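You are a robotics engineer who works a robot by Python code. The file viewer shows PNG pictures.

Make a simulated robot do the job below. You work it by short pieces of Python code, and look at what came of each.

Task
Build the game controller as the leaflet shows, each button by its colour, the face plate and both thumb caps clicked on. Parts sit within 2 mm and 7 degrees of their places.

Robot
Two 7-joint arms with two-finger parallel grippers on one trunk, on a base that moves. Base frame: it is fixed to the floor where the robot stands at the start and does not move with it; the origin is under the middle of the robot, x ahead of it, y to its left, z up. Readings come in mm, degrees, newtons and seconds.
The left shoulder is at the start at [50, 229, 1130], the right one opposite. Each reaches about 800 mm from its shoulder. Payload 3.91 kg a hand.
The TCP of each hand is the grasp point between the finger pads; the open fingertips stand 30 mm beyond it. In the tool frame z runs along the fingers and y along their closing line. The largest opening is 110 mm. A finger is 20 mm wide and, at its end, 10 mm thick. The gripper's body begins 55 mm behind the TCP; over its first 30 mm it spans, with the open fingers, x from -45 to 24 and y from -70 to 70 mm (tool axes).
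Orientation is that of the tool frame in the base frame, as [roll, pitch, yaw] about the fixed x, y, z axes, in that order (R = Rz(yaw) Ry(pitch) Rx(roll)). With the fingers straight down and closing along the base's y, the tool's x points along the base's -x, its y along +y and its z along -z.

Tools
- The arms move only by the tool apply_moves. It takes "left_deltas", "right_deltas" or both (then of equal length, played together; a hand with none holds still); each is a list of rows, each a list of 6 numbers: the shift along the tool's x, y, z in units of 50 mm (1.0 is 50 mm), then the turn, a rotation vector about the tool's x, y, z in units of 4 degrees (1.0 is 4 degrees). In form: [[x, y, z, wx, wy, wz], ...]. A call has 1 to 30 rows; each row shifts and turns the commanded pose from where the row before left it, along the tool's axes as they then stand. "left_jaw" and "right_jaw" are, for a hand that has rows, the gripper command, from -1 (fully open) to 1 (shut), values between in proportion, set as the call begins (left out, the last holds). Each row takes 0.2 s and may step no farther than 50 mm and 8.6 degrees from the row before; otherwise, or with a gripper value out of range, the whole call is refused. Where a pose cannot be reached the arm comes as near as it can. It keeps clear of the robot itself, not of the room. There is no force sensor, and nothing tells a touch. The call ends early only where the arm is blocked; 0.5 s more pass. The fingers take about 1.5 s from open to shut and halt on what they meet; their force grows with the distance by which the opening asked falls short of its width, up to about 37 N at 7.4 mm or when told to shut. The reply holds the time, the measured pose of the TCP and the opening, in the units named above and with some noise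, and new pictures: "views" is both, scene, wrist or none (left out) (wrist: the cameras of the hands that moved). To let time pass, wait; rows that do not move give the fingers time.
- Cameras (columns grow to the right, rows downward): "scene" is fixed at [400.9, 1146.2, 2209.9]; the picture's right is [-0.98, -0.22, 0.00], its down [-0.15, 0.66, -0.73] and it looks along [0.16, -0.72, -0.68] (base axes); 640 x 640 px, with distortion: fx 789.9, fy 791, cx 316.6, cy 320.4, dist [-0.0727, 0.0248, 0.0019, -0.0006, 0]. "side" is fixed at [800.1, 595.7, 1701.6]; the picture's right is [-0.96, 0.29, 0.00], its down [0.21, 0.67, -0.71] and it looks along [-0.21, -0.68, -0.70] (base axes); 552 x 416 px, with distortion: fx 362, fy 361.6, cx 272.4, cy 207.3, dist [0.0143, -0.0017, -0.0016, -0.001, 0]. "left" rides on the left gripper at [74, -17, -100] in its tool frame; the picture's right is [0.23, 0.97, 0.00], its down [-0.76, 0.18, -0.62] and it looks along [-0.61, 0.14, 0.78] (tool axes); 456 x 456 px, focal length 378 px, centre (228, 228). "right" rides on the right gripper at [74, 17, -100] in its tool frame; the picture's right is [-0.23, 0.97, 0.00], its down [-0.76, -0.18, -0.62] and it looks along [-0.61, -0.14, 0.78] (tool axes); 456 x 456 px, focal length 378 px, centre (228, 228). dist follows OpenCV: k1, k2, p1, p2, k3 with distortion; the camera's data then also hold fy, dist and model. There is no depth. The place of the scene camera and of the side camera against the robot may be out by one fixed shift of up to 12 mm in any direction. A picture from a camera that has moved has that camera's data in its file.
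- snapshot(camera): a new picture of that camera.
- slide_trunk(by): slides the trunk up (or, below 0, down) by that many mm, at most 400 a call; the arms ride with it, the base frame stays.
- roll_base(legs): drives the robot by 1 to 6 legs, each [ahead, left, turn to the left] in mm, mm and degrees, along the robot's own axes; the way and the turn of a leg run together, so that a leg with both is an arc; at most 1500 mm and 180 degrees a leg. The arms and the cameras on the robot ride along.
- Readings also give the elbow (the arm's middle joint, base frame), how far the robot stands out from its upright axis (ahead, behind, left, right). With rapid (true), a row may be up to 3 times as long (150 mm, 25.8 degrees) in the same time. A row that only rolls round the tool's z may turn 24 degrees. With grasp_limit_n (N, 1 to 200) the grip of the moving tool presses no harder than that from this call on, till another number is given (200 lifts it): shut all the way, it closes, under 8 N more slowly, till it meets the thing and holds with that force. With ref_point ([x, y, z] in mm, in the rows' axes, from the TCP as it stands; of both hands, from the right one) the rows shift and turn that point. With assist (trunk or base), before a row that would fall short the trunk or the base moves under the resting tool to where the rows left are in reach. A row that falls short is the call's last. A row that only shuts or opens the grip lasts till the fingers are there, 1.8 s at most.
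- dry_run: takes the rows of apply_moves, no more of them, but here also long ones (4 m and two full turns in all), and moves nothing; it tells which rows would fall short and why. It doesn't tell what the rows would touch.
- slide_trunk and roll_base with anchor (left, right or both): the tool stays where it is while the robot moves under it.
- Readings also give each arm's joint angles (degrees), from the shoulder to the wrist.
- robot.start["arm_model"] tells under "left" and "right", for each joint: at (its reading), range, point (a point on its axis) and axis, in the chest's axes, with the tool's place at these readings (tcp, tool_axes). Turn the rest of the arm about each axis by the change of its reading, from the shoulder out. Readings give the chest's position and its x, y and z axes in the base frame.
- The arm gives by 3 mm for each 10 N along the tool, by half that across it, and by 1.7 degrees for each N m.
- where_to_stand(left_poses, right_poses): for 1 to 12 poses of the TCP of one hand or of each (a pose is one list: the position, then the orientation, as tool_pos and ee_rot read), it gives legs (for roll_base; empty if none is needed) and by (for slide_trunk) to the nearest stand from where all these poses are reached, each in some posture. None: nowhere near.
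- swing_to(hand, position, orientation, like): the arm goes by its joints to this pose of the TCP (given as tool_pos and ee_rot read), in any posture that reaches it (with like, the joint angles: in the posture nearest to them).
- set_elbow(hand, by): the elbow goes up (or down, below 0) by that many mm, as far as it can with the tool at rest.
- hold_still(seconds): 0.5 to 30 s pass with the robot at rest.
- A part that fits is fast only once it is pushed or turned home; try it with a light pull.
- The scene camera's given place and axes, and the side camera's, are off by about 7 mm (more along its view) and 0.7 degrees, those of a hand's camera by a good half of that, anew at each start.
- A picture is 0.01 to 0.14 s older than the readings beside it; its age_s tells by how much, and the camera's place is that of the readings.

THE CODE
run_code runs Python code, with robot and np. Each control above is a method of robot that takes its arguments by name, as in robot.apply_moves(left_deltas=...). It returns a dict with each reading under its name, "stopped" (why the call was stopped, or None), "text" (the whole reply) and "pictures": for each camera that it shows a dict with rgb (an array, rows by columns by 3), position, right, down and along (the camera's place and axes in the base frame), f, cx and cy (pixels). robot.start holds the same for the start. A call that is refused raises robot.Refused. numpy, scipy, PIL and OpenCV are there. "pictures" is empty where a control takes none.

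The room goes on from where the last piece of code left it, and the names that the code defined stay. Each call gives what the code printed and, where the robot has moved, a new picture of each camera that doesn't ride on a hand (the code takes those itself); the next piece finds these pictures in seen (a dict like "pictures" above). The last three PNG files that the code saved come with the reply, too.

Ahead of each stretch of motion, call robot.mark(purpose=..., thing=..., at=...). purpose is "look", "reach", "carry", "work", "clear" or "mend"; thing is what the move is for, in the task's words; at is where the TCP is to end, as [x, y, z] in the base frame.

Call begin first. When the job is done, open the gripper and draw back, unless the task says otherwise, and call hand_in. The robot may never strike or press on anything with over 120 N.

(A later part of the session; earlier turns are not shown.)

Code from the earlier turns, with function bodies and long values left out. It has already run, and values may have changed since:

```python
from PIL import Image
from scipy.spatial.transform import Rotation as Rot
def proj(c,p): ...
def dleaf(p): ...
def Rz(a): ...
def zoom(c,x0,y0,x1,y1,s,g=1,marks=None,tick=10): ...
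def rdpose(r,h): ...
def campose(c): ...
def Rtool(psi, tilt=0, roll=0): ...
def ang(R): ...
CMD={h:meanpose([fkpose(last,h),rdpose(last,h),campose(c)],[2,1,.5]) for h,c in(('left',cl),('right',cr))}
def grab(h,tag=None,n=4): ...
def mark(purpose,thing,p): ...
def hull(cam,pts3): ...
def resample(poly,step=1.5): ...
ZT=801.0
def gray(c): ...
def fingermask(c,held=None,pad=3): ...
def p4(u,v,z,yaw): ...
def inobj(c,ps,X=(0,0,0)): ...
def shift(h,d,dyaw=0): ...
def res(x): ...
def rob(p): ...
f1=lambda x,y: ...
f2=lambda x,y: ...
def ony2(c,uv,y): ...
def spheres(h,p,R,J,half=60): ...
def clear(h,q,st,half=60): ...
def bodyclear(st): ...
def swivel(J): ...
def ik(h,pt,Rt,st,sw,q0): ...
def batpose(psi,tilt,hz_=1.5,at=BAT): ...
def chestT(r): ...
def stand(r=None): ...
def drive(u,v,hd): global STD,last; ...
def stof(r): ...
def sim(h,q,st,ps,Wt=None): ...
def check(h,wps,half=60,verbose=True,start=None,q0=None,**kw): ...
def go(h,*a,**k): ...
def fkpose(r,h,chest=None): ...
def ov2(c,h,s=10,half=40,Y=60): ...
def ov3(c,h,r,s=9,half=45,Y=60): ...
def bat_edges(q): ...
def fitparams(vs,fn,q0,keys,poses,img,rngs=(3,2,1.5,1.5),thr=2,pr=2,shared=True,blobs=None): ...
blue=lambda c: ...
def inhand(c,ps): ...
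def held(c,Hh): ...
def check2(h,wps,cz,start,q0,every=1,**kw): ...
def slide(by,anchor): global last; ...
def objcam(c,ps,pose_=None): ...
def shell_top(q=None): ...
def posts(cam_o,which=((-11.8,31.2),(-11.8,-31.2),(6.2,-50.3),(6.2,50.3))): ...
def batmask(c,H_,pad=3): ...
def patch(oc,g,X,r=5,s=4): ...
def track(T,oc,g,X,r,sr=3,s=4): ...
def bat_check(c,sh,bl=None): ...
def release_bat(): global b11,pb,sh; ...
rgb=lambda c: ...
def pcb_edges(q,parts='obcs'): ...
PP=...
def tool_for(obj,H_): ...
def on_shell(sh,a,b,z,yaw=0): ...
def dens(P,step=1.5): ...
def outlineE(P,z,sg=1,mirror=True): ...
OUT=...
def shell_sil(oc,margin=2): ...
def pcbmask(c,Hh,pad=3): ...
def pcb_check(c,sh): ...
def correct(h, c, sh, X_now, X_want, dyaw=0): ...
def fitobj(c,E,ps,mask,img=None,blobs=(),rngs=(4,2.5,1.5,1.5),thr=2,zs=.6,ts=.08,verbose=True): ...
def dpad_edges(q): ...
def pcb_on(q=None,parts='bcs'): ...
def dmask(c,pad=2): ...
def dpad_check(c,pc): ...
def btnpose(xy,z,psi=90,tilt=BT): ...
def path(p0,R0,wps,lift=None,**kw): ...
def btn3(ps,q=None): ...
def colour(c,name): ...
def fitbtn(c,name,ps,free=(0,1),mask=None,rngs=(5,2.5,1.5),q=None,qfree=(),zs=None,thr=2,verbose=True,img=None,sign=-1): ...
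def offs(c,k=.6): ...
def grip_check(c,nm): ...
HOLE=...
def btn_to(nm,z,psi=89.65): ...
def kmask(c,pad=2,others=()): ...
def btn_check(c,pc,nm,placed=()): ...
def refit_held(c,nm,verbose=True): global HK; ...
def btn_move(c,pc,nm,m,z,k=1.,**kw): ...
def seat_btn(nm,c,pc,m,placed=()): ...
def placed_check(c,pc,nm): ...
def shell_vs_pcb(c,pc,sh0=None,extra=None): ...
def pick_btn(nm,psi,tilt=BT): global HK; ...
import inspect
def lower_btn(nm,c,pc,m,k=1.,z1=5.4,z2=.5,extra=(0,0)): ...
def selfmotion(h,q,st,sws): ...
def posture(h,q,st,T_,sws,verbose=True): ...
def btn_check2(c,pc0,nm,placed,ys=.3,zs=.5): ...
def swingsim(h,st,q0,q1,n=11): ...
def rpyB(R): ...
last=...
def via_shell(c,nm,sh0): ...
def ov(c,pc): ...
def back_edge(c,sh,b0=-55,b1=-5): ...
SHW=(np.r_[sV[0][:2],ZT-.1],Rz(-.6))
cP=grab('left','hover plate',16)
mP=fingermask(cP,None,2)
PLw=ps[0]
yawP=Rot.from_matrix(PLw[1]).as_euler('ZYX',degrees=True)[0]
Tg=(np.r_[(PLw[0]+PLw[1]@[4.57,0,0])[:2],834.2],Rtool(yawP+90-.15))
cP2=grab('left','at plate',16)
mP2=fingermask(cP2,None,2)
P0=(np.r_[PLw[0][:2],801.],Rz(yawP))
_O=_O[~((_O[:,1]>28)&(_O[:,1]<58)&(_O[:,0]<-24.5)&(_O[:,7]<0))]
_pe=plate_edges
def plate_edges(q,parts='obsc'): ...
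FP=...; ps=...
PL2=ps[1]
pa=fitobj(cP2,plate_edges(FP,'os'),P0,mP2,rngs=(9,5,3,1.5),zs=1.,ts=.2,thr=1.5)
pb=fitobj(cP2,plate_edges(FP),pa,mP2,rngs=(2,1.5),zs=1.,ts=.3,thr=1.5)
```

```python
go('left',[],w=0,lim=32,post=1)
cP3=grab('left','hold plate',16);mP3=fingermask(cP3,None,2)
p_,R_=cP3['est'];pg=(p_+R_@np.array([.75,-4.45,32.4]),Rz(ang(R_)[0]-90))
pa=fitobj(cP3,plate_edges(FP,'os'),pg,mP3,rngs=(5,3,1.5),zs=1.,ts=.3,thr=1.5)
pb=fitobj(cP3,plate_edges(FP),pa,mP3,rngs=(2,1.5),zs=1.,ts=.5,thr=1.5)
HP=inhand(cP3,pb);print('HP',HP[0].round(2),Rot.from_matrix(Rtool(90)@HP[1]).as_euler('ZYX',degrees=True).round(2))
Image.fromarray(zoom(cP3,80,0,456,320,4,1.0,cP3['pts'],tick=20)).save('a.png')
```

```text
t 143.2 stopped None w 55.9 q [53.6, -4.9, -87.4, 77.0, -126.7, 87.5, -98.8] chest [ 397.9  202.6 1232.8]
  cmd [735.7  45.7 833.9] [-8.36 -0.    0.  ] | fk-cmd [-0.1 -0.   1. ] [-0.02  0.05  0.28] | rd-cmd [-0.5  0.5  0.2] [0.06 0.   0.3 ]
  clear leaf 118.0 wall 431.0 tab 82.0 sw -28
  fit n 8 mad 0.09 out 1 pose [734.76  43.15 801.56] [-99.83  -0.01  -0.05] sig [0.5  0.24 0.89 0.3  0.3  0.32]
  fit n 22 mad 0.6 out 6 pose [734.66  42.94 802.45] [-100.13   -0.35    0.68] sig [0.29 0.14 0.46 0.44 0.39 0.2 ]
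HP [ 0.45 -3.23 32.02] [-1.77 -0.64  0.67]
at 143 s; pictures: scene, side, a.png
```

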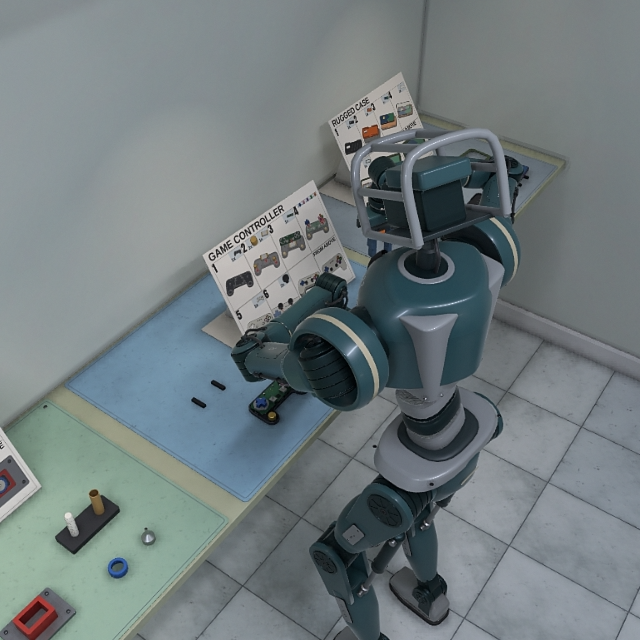

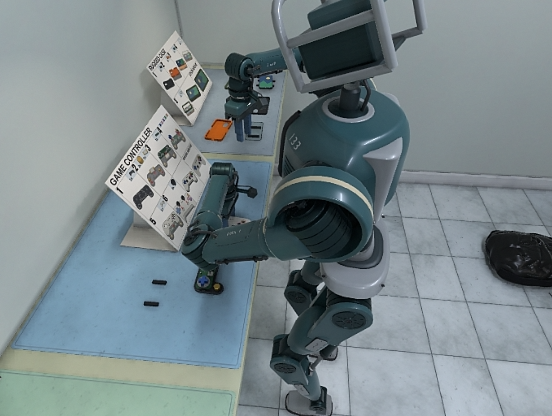

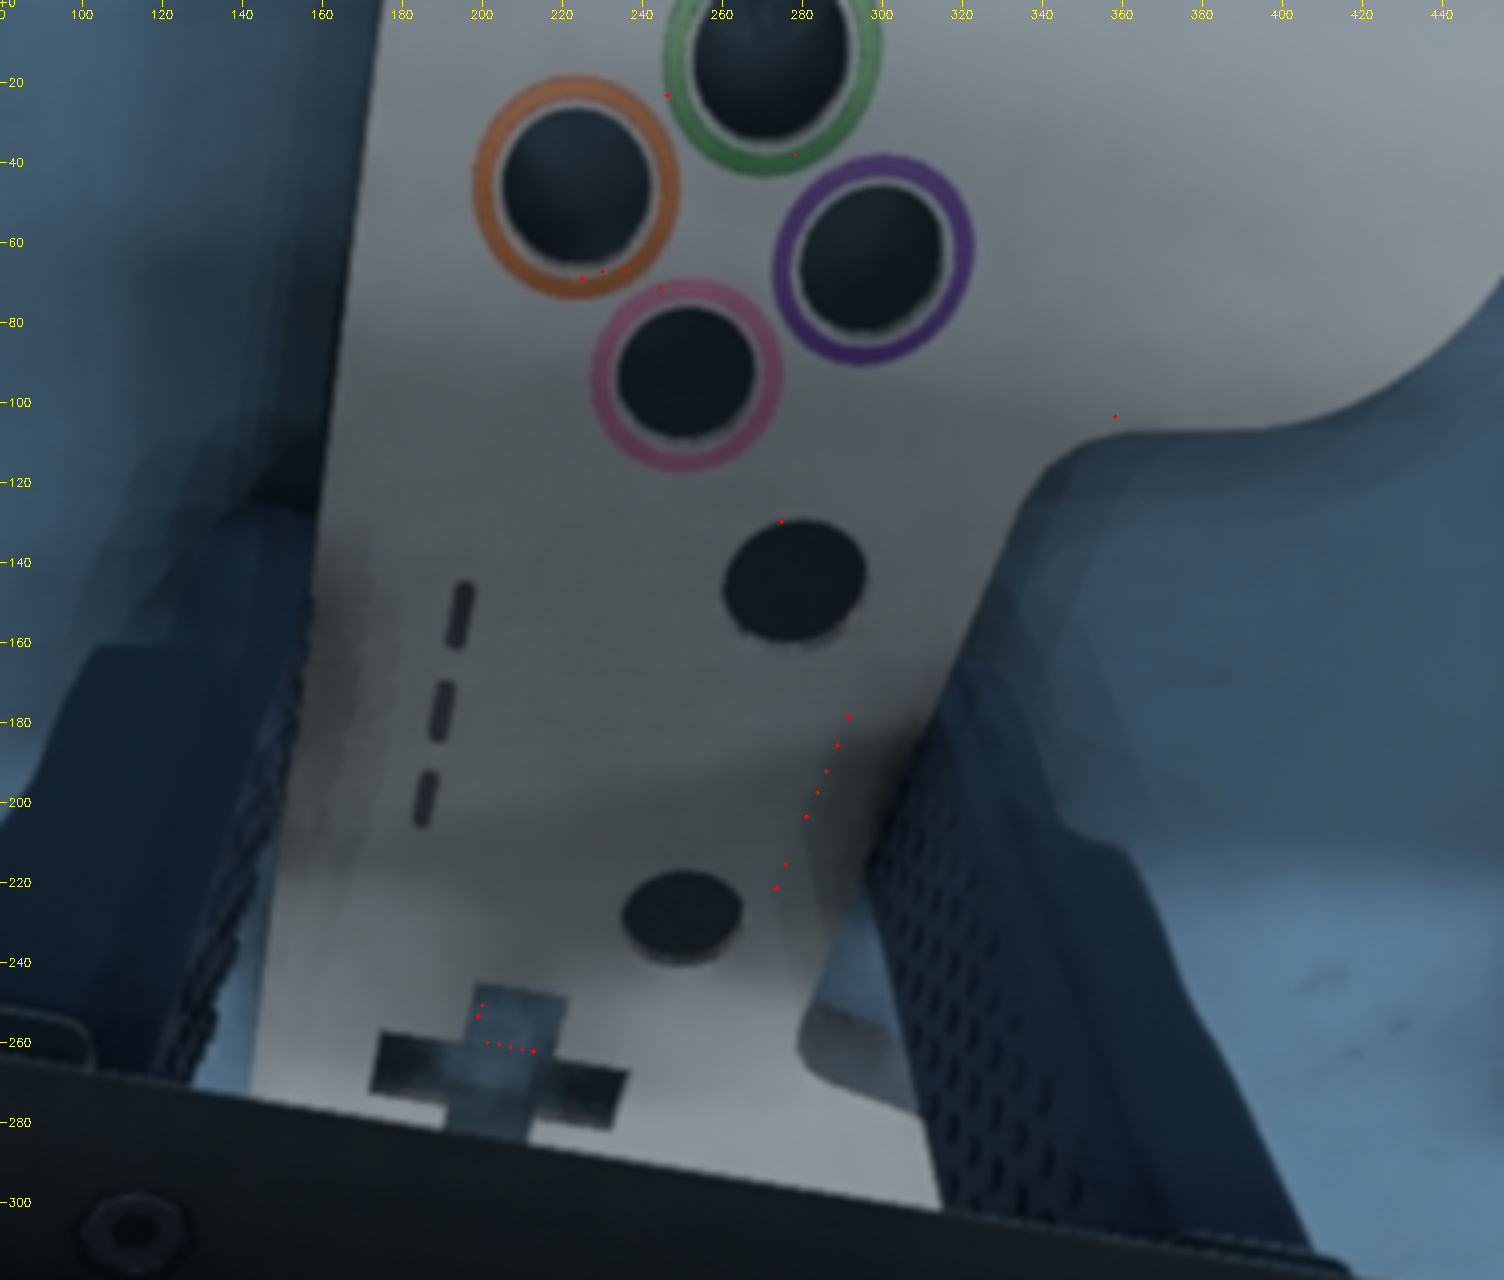

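```python
def fit_heldplate(c,H0,rngs=(4,2.5,1.5),verbose=True):
    m=fingermask(c,None,2)
    pa=fitobj(c,plate_edges(FP,'os'),held(c,H0),m,rngs=rngs,zs=1.,ts=.3,thr=1.5,verbose=False)
    pb=fitobj(c,plate_edges(FP),pa,m,rngs=(2,1.5),zs=1.,ts=.5,thr=1.5,verbose=verbose)
    H=inhand(c,pb);print('HP',H[0].round(2),Rot.from_matrix(Rtool(90)@H[1]).as_euler('ZYX',degrees=True).round(2));return H
HP=fit_heldplate(cP3,(np.array([-.75,4.7,32.4]),Rtool(90).T))
Image.fromarray(zoom(cP3,80,0,456,320,4,1.0,cP3['pts'],tick=20)).save('a.png')
def plate_to(z,da=-.3,db=-.2,sh=None):
    sh=sh or SHW;return tool_for((sh[0]+sh[1]@[da,db,6.75+z],sh[1]),HP)
T1=plate_to(26);print(T1[0],ang(T1[1]))
wps=[(np.array([738,70,872.]),Rtool(2)),(np.array([760,200,880.]),Rtool(75)),T1]
ps_=path(*CMD['left'],wps,lift=[6],rstep=7)
for p,R in ps_:
    o=p+R@HP[0];Rw=R@HP[1];P3=np.array([[a,b*s,0] for a,b in OUT[::4] for s in(1,-1)])@Rw.T+o
    sh_=(P3-SHW[0])@SHW[1];d=np.min(np.linalg.norm(sh_[:,None,:2]-np.vstack([OUT,OUT*[1,-1]])[None],axis=2))
    print(p.round(),ang(R).round(),'bottom',round(P3[:,2].min()-ZT),'leaf',dleaf(P3).min().round(),'to shell',round(d))
_=check('left',wps,lift=[6])
```

```text
fit n 149 mad 0.16 out 4 pose [736.75  50.5  802.32] [-97.87   0.15   0.2 ] sig [0.06 0.04 0.09 0.15 0.11 0.03]
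HP [-0.53  4.55 32.19] [ 0.49 -0.13  0.17]
[765.65684879 236.23994843 865.83542994] [88.91374368 -0.17042022  0.12988631]
[736.  46. 840.] [-8. -0.  0.] bottom 6 leaf 53.0 to shell 60
[737.  54. 851.] [-5. -0.  0.] bottom 18 leaf 58.0 to shell 56
[738.  69. 868.] [ 2. -0.  0.] bottom 35 leaf 67.0 to shell 38
[740.  82. 873.] [ 9. -0.  0.] bottom 39 leaf 68.0 to shell 19
[742.  93. 873.] [15. -0.  0.] bottom 40 leaf 68.0 to shell 1
[744. 105. 874.] [22. -0.  0.] bottom 41 leaf 69.0 to shell 1
[746. 117. 875.] [28. -0.  0.] bottom 41 leaf 70.0 to shell 0
[748. 129. 876.] [35. -0.  0.] bottom 42 leaf 71.0 to shell 1
[750. 141. 876.] [42. -0.  0.] bottom 43 leaf 73.0 to shell 0
[752. 152. 877.] [48. -0.  0.] bottom 44 leaf 77.0 to shell 1
[754. 164. 878.] [55. -0.  0.] bottom 44 leaf 84.0 to shell 0
[756. 176. 879.] [61. -0.  0.] bottom 45 leaf 93.0 to shell 1
[758. 188. 879.] [68. -0.  0.] bottom 46 leaf 100.0 to shell 1
[760. 200. 879.] [75. -0.  0.] bottom 45 leaf 102.0 to shell 0
[763. 216. 874.] [81. -0.  0.] bottom 40 leaf 99.0 to shell 0
[765. 230. 868.] [87. -0.  0.] bottom 35 leaf 92.0 to shell 0
[766. 236. 866.] [89. -0.  0.] bottom 33 leaf 90.0 to shell 0
[736.  46. 840.] [-8. -0.  0.] [  54.   -5.  -87.   78. -126.   88.  -99.] sw -28 leaf 120.0 130 wall 431.0 tab 87.0
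[737.  54. 851.] [-5. -0.  0.] [  54.   -3.  -86.   81. -126.   90.  -94.] sw -29 leaf 125.0 133 wall 430.0 tab 98.0
[738.  69. 868.] [ 2. -0.  0.] [  54.   -0.  -84.   86. -126.   93.  -87.] sw -30 leaf 133.0 134 wall 428.0 tab 115.0
[740.  82. 873.] [ 9. -0.  0.] [  54.    2.  -82.   89. -127.   95.  -81.] sw -31 leaf 134.0 131 wall 426.0 tab 120.0
[742.  93. 873.] [15. -0.  0.] [  53.    4.  -81.   91. -127.   95.  -75.] sw -31 leaf 134.0 127 wall 425.0 tab 120.0
[744. 105. 874.] [22. -0.  0.] [  52.    6.  -80.   93. -128.   96.  -69.] sw -32 leaf 135.0 123 wall 424.0 tab 121.0
[746. 117. 875.] [28. -0.  0.] [  50.    8.  -78.   95. -129.   97.  -64.] sw -33 leaf 132.0 119 wall 424.0 tab 122.0
[748. 129. 876.] [35. -0.  0.] [  49.   10.  -77.   97. -129.   98.  -58.] sw -34 leaf 128.0 115 wall 418.0 tab 123.0
[750. 141. 876.] [42. -0.  0.] [  48.   12.  -75.   99. -130.   99.  -52.] sw -35 leaf 124.0 112 wall 412.0 tab 123.0
[752. 152. 877.] [48. -0.  0.] [  47.   14.  -74.  101. -131.  100.  -47.] sw -36 leaf 121.0 109 wall 407.0 tab 124.0
[754. 164. 878.] [55. -0.  0.] [  46.   16.  -72.  103. -131.  101.  -42.] sw -36 leaf 119.0 107 wall 403.0 tab 125.0
[756. 176. 879.] [61. -0.  0.] [  44.   17.  -70.  104. -132.  102.  -36.] sw -37 leaf 117.0 104 wall 399.0 tab 126.0
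[758. 188. 879.] [68. -0.  0.] [  43.   19.  -69.  106. -132.  102.  -31.] sw -38 leaf 116.0 102 wall 396.0 tab 126.0
[760. 200. 879.] [75. -0.  0.] [  42.   21.  -67.  107. -133.  103.  -26.] sw -38 leaf 117.0 102 wall 394.0 tab 126.0
[763. 216. 874.] [81. -0.  0.] [  40.   23.  -65.  108. -134.  102.  -22.] sw -38 leaf 115.0 103 wall 392.0 tab 121.0
[765. 230. 868.] [87. -0.  0.] [  38.   25.  -64.  109. -134.  102.  -18.] sw -38 leaf 115.0 108 wall 390.0 tab 115.0
[766. 236. 866.] [89. -0.  0.] [  37.   26.  -63.  109. -134.  101.  -17.] sw -38 leaf 116.0 110 wall 390.0 tab 113.0
at 143 s; pictures: a.png
```

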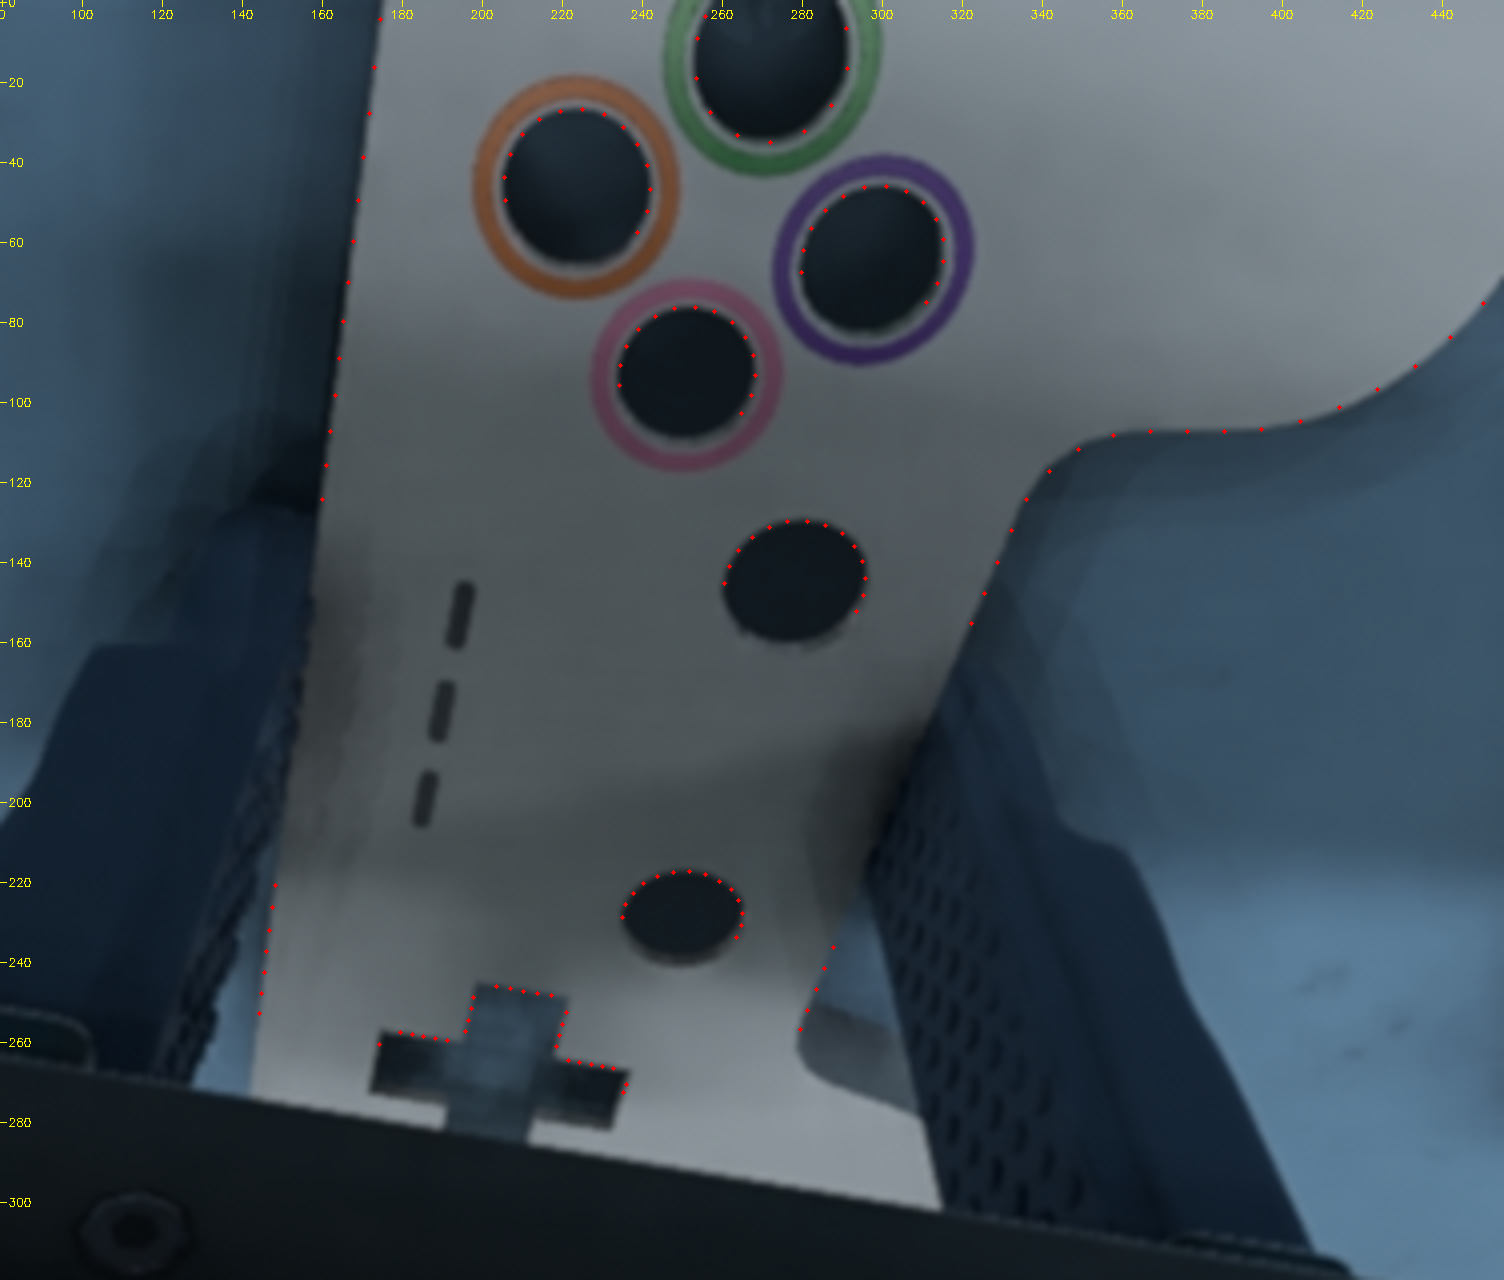

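```python
mark('carry','face plate',plate_to(0)[0])
go('left',wps,lift=[6],rstep=7,post=1)
cQ=grab('left','hover plate on shell',16)
HP1=fit_heldplate(cQ,HP,rngs=(2.5,1.5))
Image.fromarray(zoom(cQ,80,0,456,320,4,1.3,tick=20)).save('a.png')
```

```text
t 147.3 stopped None w 55.9 q [40.6, 27.8, -66.9, 109.3, -131.6, 98.8, -14.4] chest [ 397.9  202.6 1232.8]
  cmd [765.7 236.2 865.8] [88.91 -0.17  0.13] | fk-cmd [0.7 1.  0.8] [ 0.08  0.01 -0.07] | rd-cmd [ 0.   1.1 -0.4] [ 0.09  0.07 -0.03]
  clear leaf 116.0 wall 389.0 tab 114.0 sw -34
  fit n 141 mad 0.14 out 4 pose [761.58 238.09 833.77] [-0.54 -0.16  0.01] sig [0.05 0.06 0.09 0.1  0.16 0.04]
HP [-0.57  4.57 32.29] [ 0.46 -0.23  0.16]
at 147 s; pictures: scene, side, a.png
```

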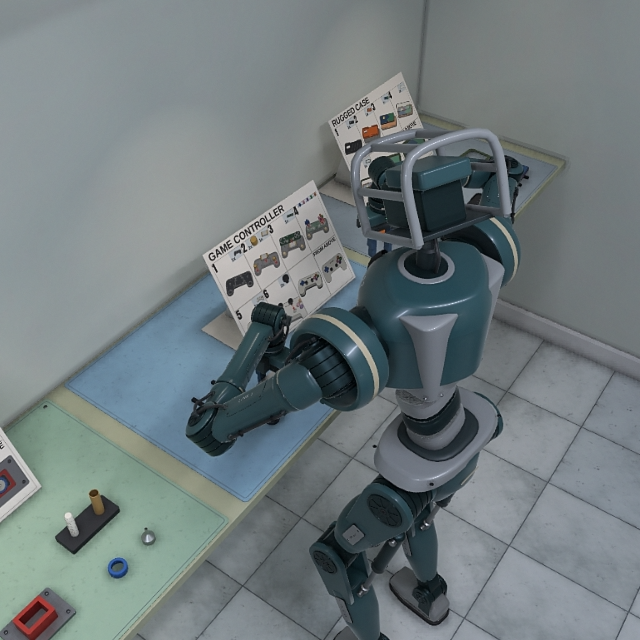

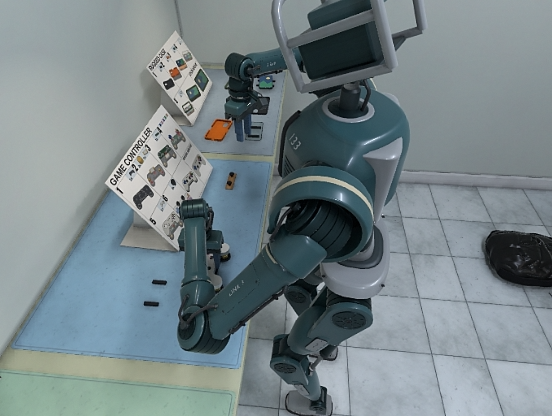

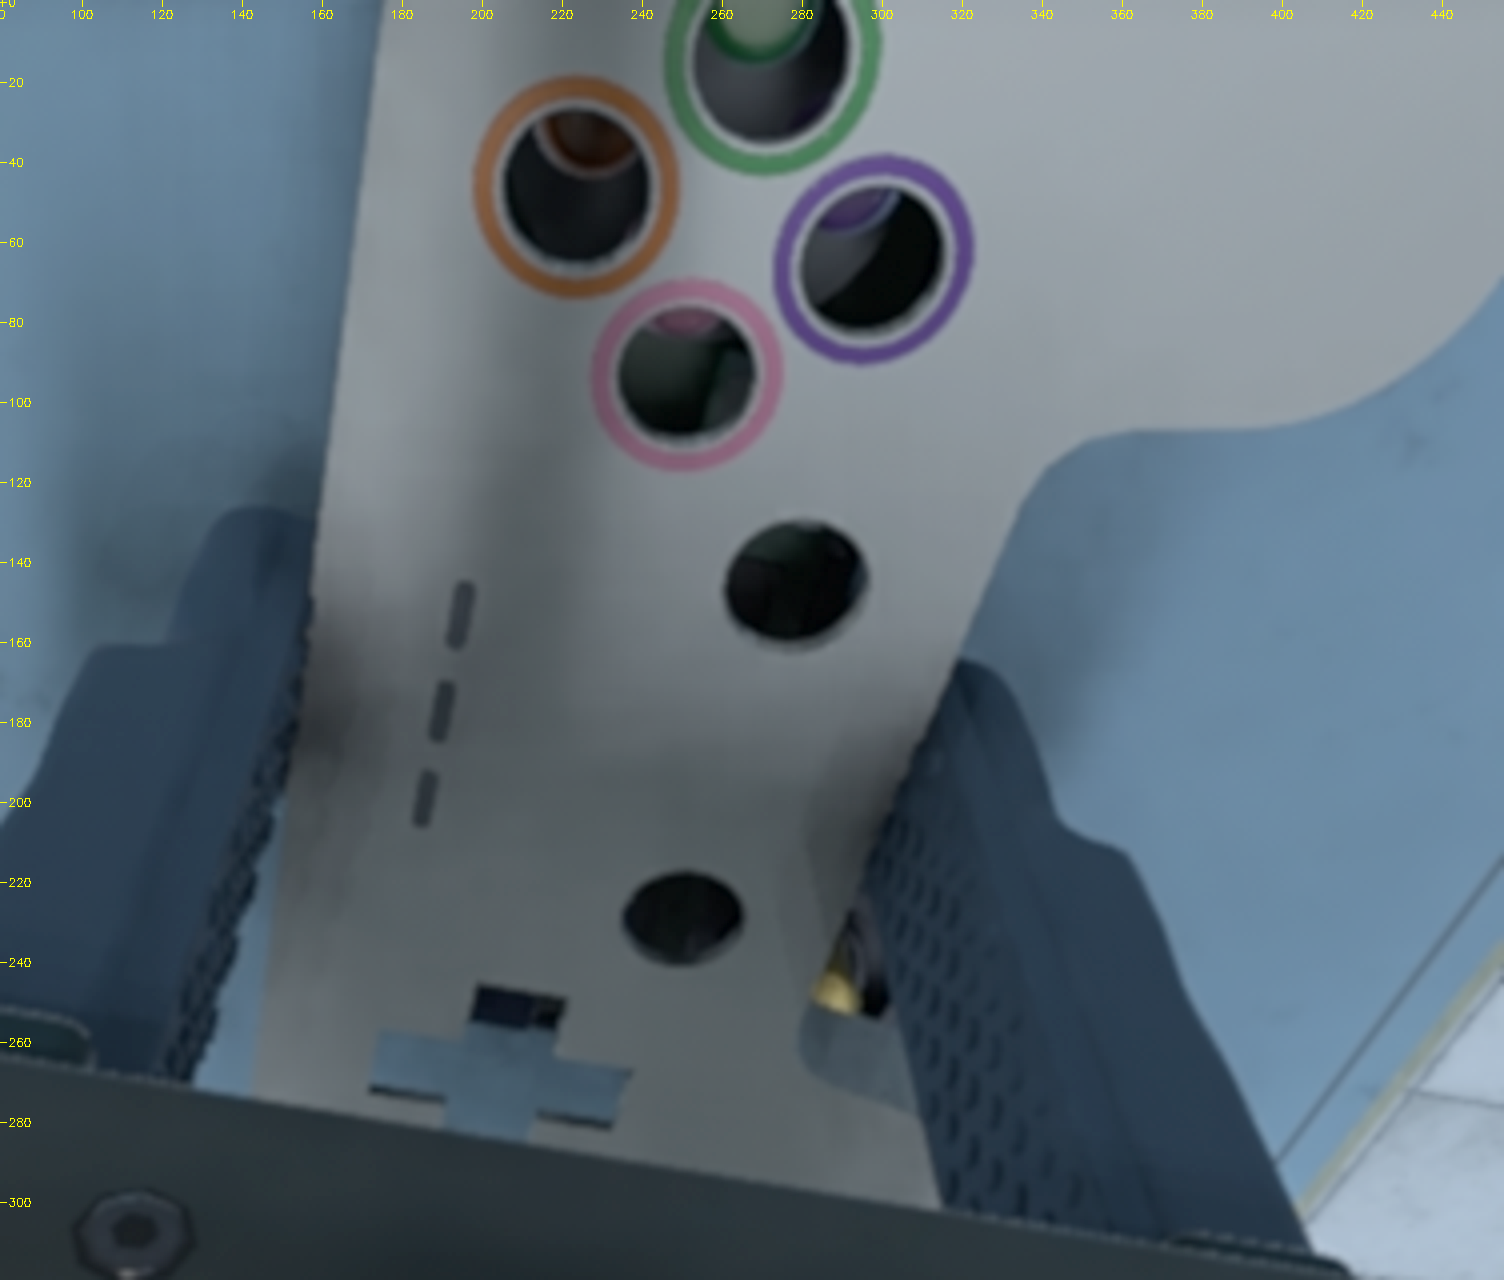

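```python
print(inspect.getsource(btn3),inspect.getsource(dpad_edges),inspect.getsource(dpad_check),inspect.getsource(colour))
BP=(SHW[0]+SHW[1]@[3.9,-.3,11.3],SHW[1]@Rz(-.1))   # board in the world
def crossP(l=13.15,w=4.3,z=13.4,da=0,db=0):
    P=np.array([[l,w],[w,w],[w,l],[-w,l],[-w,w],[-l,w],[-l,-w],[-w,-w],[-w,-l],[w,-l],[w,-w],[l,-w],[l,w]],float);P=np.vstack([np.linspace(P[i],P[i+1],8,endpoint=False) for i in range(12)])
    return np.c_[P+[PP['ac']+da,PP['bc']+db],np.full(len(P),z)]
def ovP(c,bp):
    oc=objcam(c,bp);return np.vstack([resample(hull(oc,btn3(p4(*HOLE[o],0,0))),2.5)[0] for o in HOLE]+[proj(oc,crossP())])
mk=ovP(cQ,BP)
Image.fromarray(np.hstack([zoom(cQ,195,0,325,115,7,1.7,mk),zoom(cQ,170,215,250,295,10,1.9,mk)[:805] if False else np.pad(zoom(cQ,170,215,250,295,10,1.9,mk),((0,5),(0,0),(0,0)))])).save('a.png')
```

```text
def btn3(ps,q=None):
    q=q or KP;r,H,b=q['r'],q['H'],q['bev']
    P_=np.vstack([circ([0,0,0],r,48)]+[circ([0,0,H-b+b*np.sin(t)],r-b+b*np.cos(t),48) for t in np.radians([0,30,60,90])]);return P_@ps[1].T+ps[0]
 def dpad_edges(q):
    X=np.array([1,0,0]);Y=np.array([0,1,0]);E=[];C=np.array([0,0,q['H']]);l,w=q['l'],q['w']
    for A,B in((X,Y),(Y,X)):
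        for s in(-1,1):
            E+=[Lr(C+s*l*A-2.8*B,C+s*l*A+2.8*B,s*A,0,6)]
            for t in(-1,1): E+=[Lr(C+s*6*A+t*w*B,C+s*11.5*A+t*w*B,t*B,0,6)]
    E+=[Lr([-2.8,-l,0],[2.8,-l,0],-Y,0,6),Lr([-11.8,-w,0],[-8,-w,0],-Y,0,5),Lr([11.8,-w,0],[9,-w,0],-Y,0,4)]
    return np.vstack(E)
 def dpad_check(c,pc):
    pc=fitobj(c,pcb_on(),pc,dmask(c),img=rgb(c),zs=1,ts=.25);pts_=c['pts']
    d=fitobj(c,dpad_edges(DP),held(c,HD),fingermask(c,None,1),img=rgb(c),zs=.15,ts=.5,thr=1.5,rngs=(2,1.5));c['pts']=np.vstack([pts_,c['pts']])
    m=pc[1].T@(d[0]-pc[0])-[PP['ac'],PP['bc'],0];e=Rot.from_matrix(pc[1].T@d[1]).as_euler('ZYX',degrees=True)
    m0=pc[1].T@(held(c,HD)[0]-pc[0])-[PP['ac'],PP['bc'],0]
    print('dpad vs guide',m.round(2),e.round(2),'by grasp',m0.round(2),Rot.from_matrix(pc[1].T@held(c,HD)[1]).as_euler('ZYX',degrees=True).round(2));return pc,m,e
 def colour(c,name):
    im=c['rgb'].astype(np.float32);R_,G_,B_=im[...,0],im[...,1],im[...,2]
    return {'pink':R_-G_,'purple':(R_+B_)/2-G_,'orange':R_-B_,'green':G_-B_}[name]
at 147 s; pictures: a.png
```

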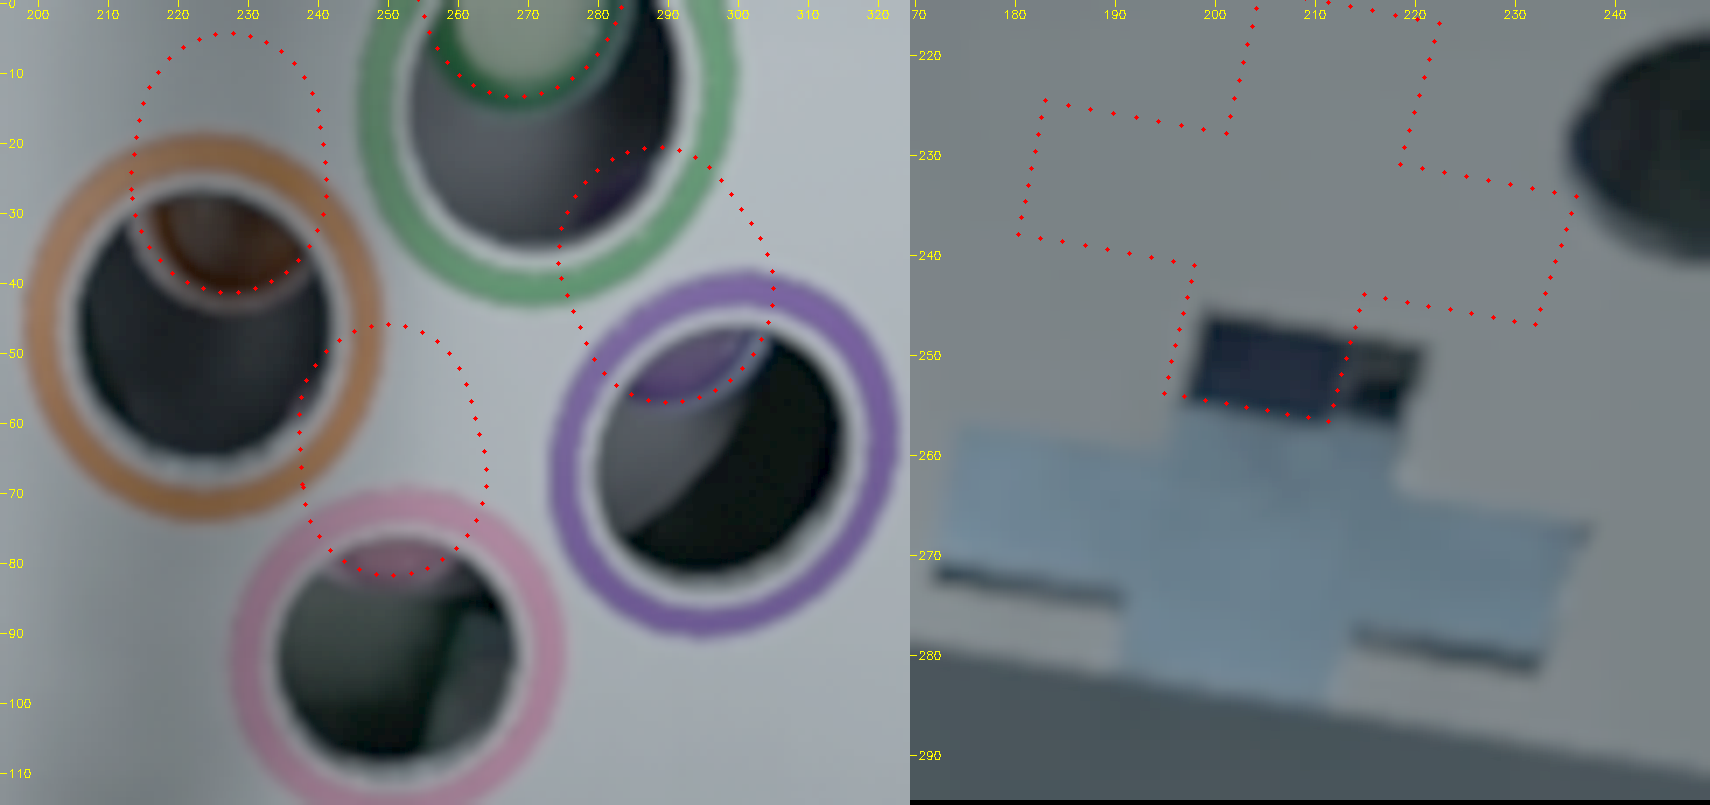

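```python
HP=(HP1[0]*.5+HP[0]*.5,HP1[1])
T_=plate_to(10.3,da=-.35,db=.1)
go('left',[(T_[0]+offs(cQ,.5),T_[1])],step=6,post=1)
cQ2=grab('left','near plate on shell',16)
def plate_rel(c,sh=None):
    sh=sh or SHW;h_=held(c,HP);print('plate in shell by readings',(sh[1].T@(h_[0]-sh[0])-[0,0,6.75]).round(2),Rot.from_matrix(sh[1].T@h_[1]).as_euler('ZYX',degrees=True).round(2))
plate_rel(cQ2)
def showP(c,bp,name='a.png'):
    mk=ovP(c,bp) if bp is not None else None
    Image.fromarray(np.hstack([zoom(c,195,0,325,115,7,1.7,mk),np.pad(zoom(c,165,215,245,295,10,1.9,mk),((0,5),(0,0),(0,0)))])).save(name)
showP(cQ2,BP);showP(cQ2,None,'b.png')
```

```text
t 148.4 stopped None w 55.9 q [39.6, 27.7, -68.0, 107.3, -133.0, 96.4, -15.3] chest [ 397.9  202.5 1232.8]
  cmd [765.4 235.9 850.1] [88.94 -0.17  0.22] | fk-cmd [ 1.3  1.4 -0.1] [ 0.    0.01 -0.14] | rd-cmd [ 0.5  1.4 -1.5] [ 0.06  0.17 -0.12]
  clear leaf 109.0 wall 389.0 tab 97.0 sw -34
plate in shell by readings [0.36 1.09 9.63] [ 0.02 -0.14  0.07]
at 148 s; pictures: scene, side, a.png, b.png
```

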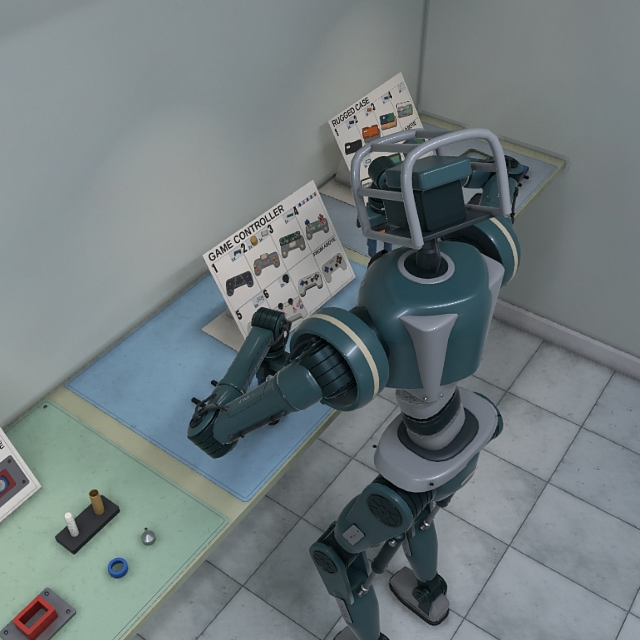

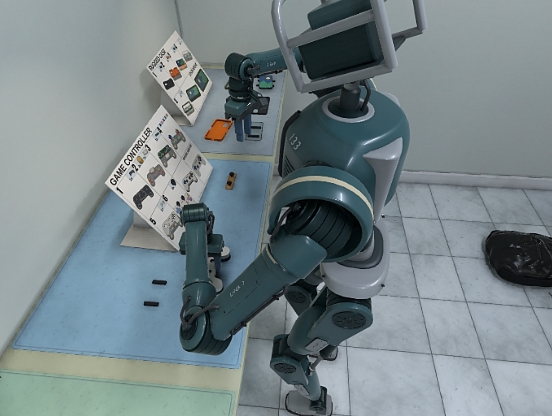

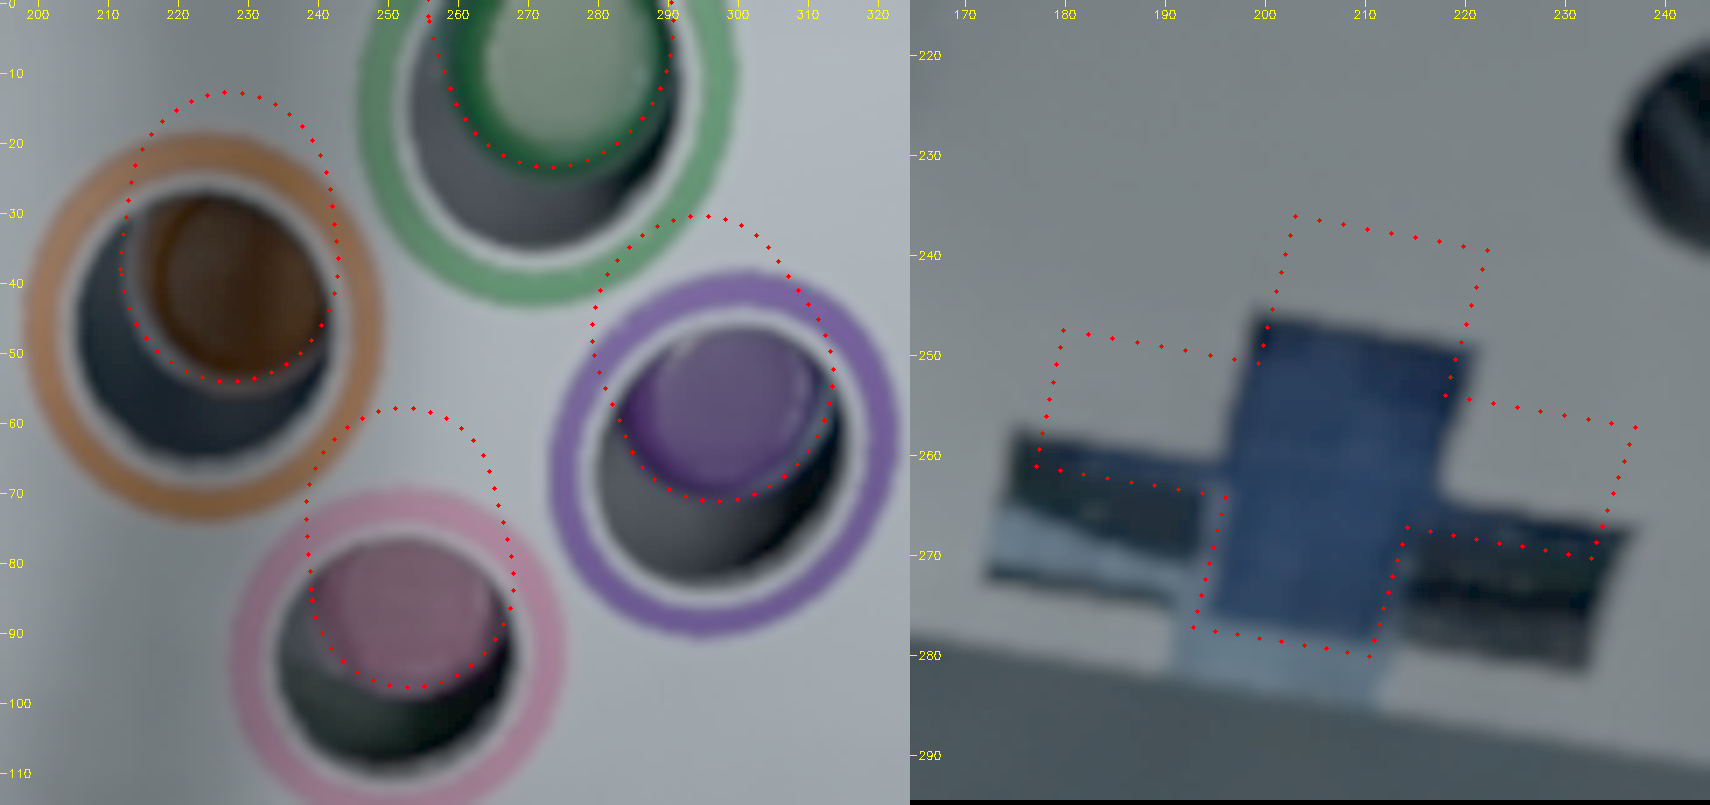

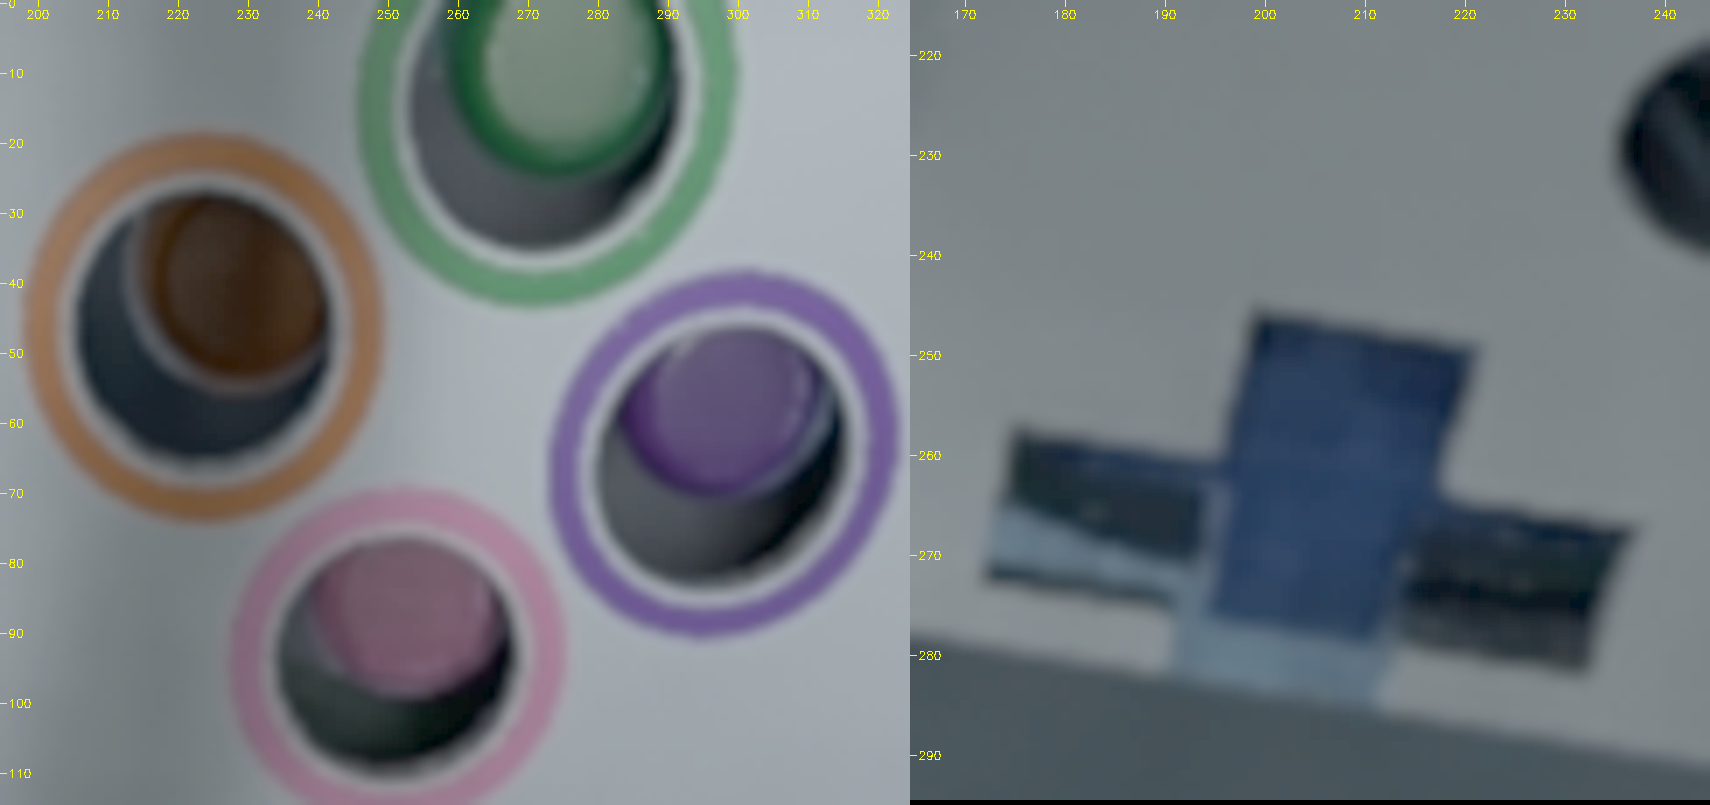

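```python
go('left',[shift('left',[-.95,-1.25,-1.4])],post=1)
cQ3=grab('left','near plate on shell 2',16);plate_rel(cQ3)
showP(cQ3,BP);showP(cQ3,None,'b.png')
```

```text
t 149.0 stopped None w 55.9 q [39.6, 27.3, -68.3, 107.1, -133.2, 96.4, -15.0] chest [ 397.9  202.5 1232.8]
  cmd [764.5 234.6 848.7] [88.94 -0.17  0.22] | fk-cmd [0.9 0.3 0.2] [ 0.01  0.07 -0.13] | rd-cmd [0.1 0.2 0.1] [ 0.06  0.17 -0.12]
  clear leaf 108.0 wall 390.0 tab 96.0 sw -34
plate in shell by readings [-0.93 -1.38  9.08] [ 0.02 -0.12  0.09]
at 149 s; pictures: scene, side, a.png, b.png
```

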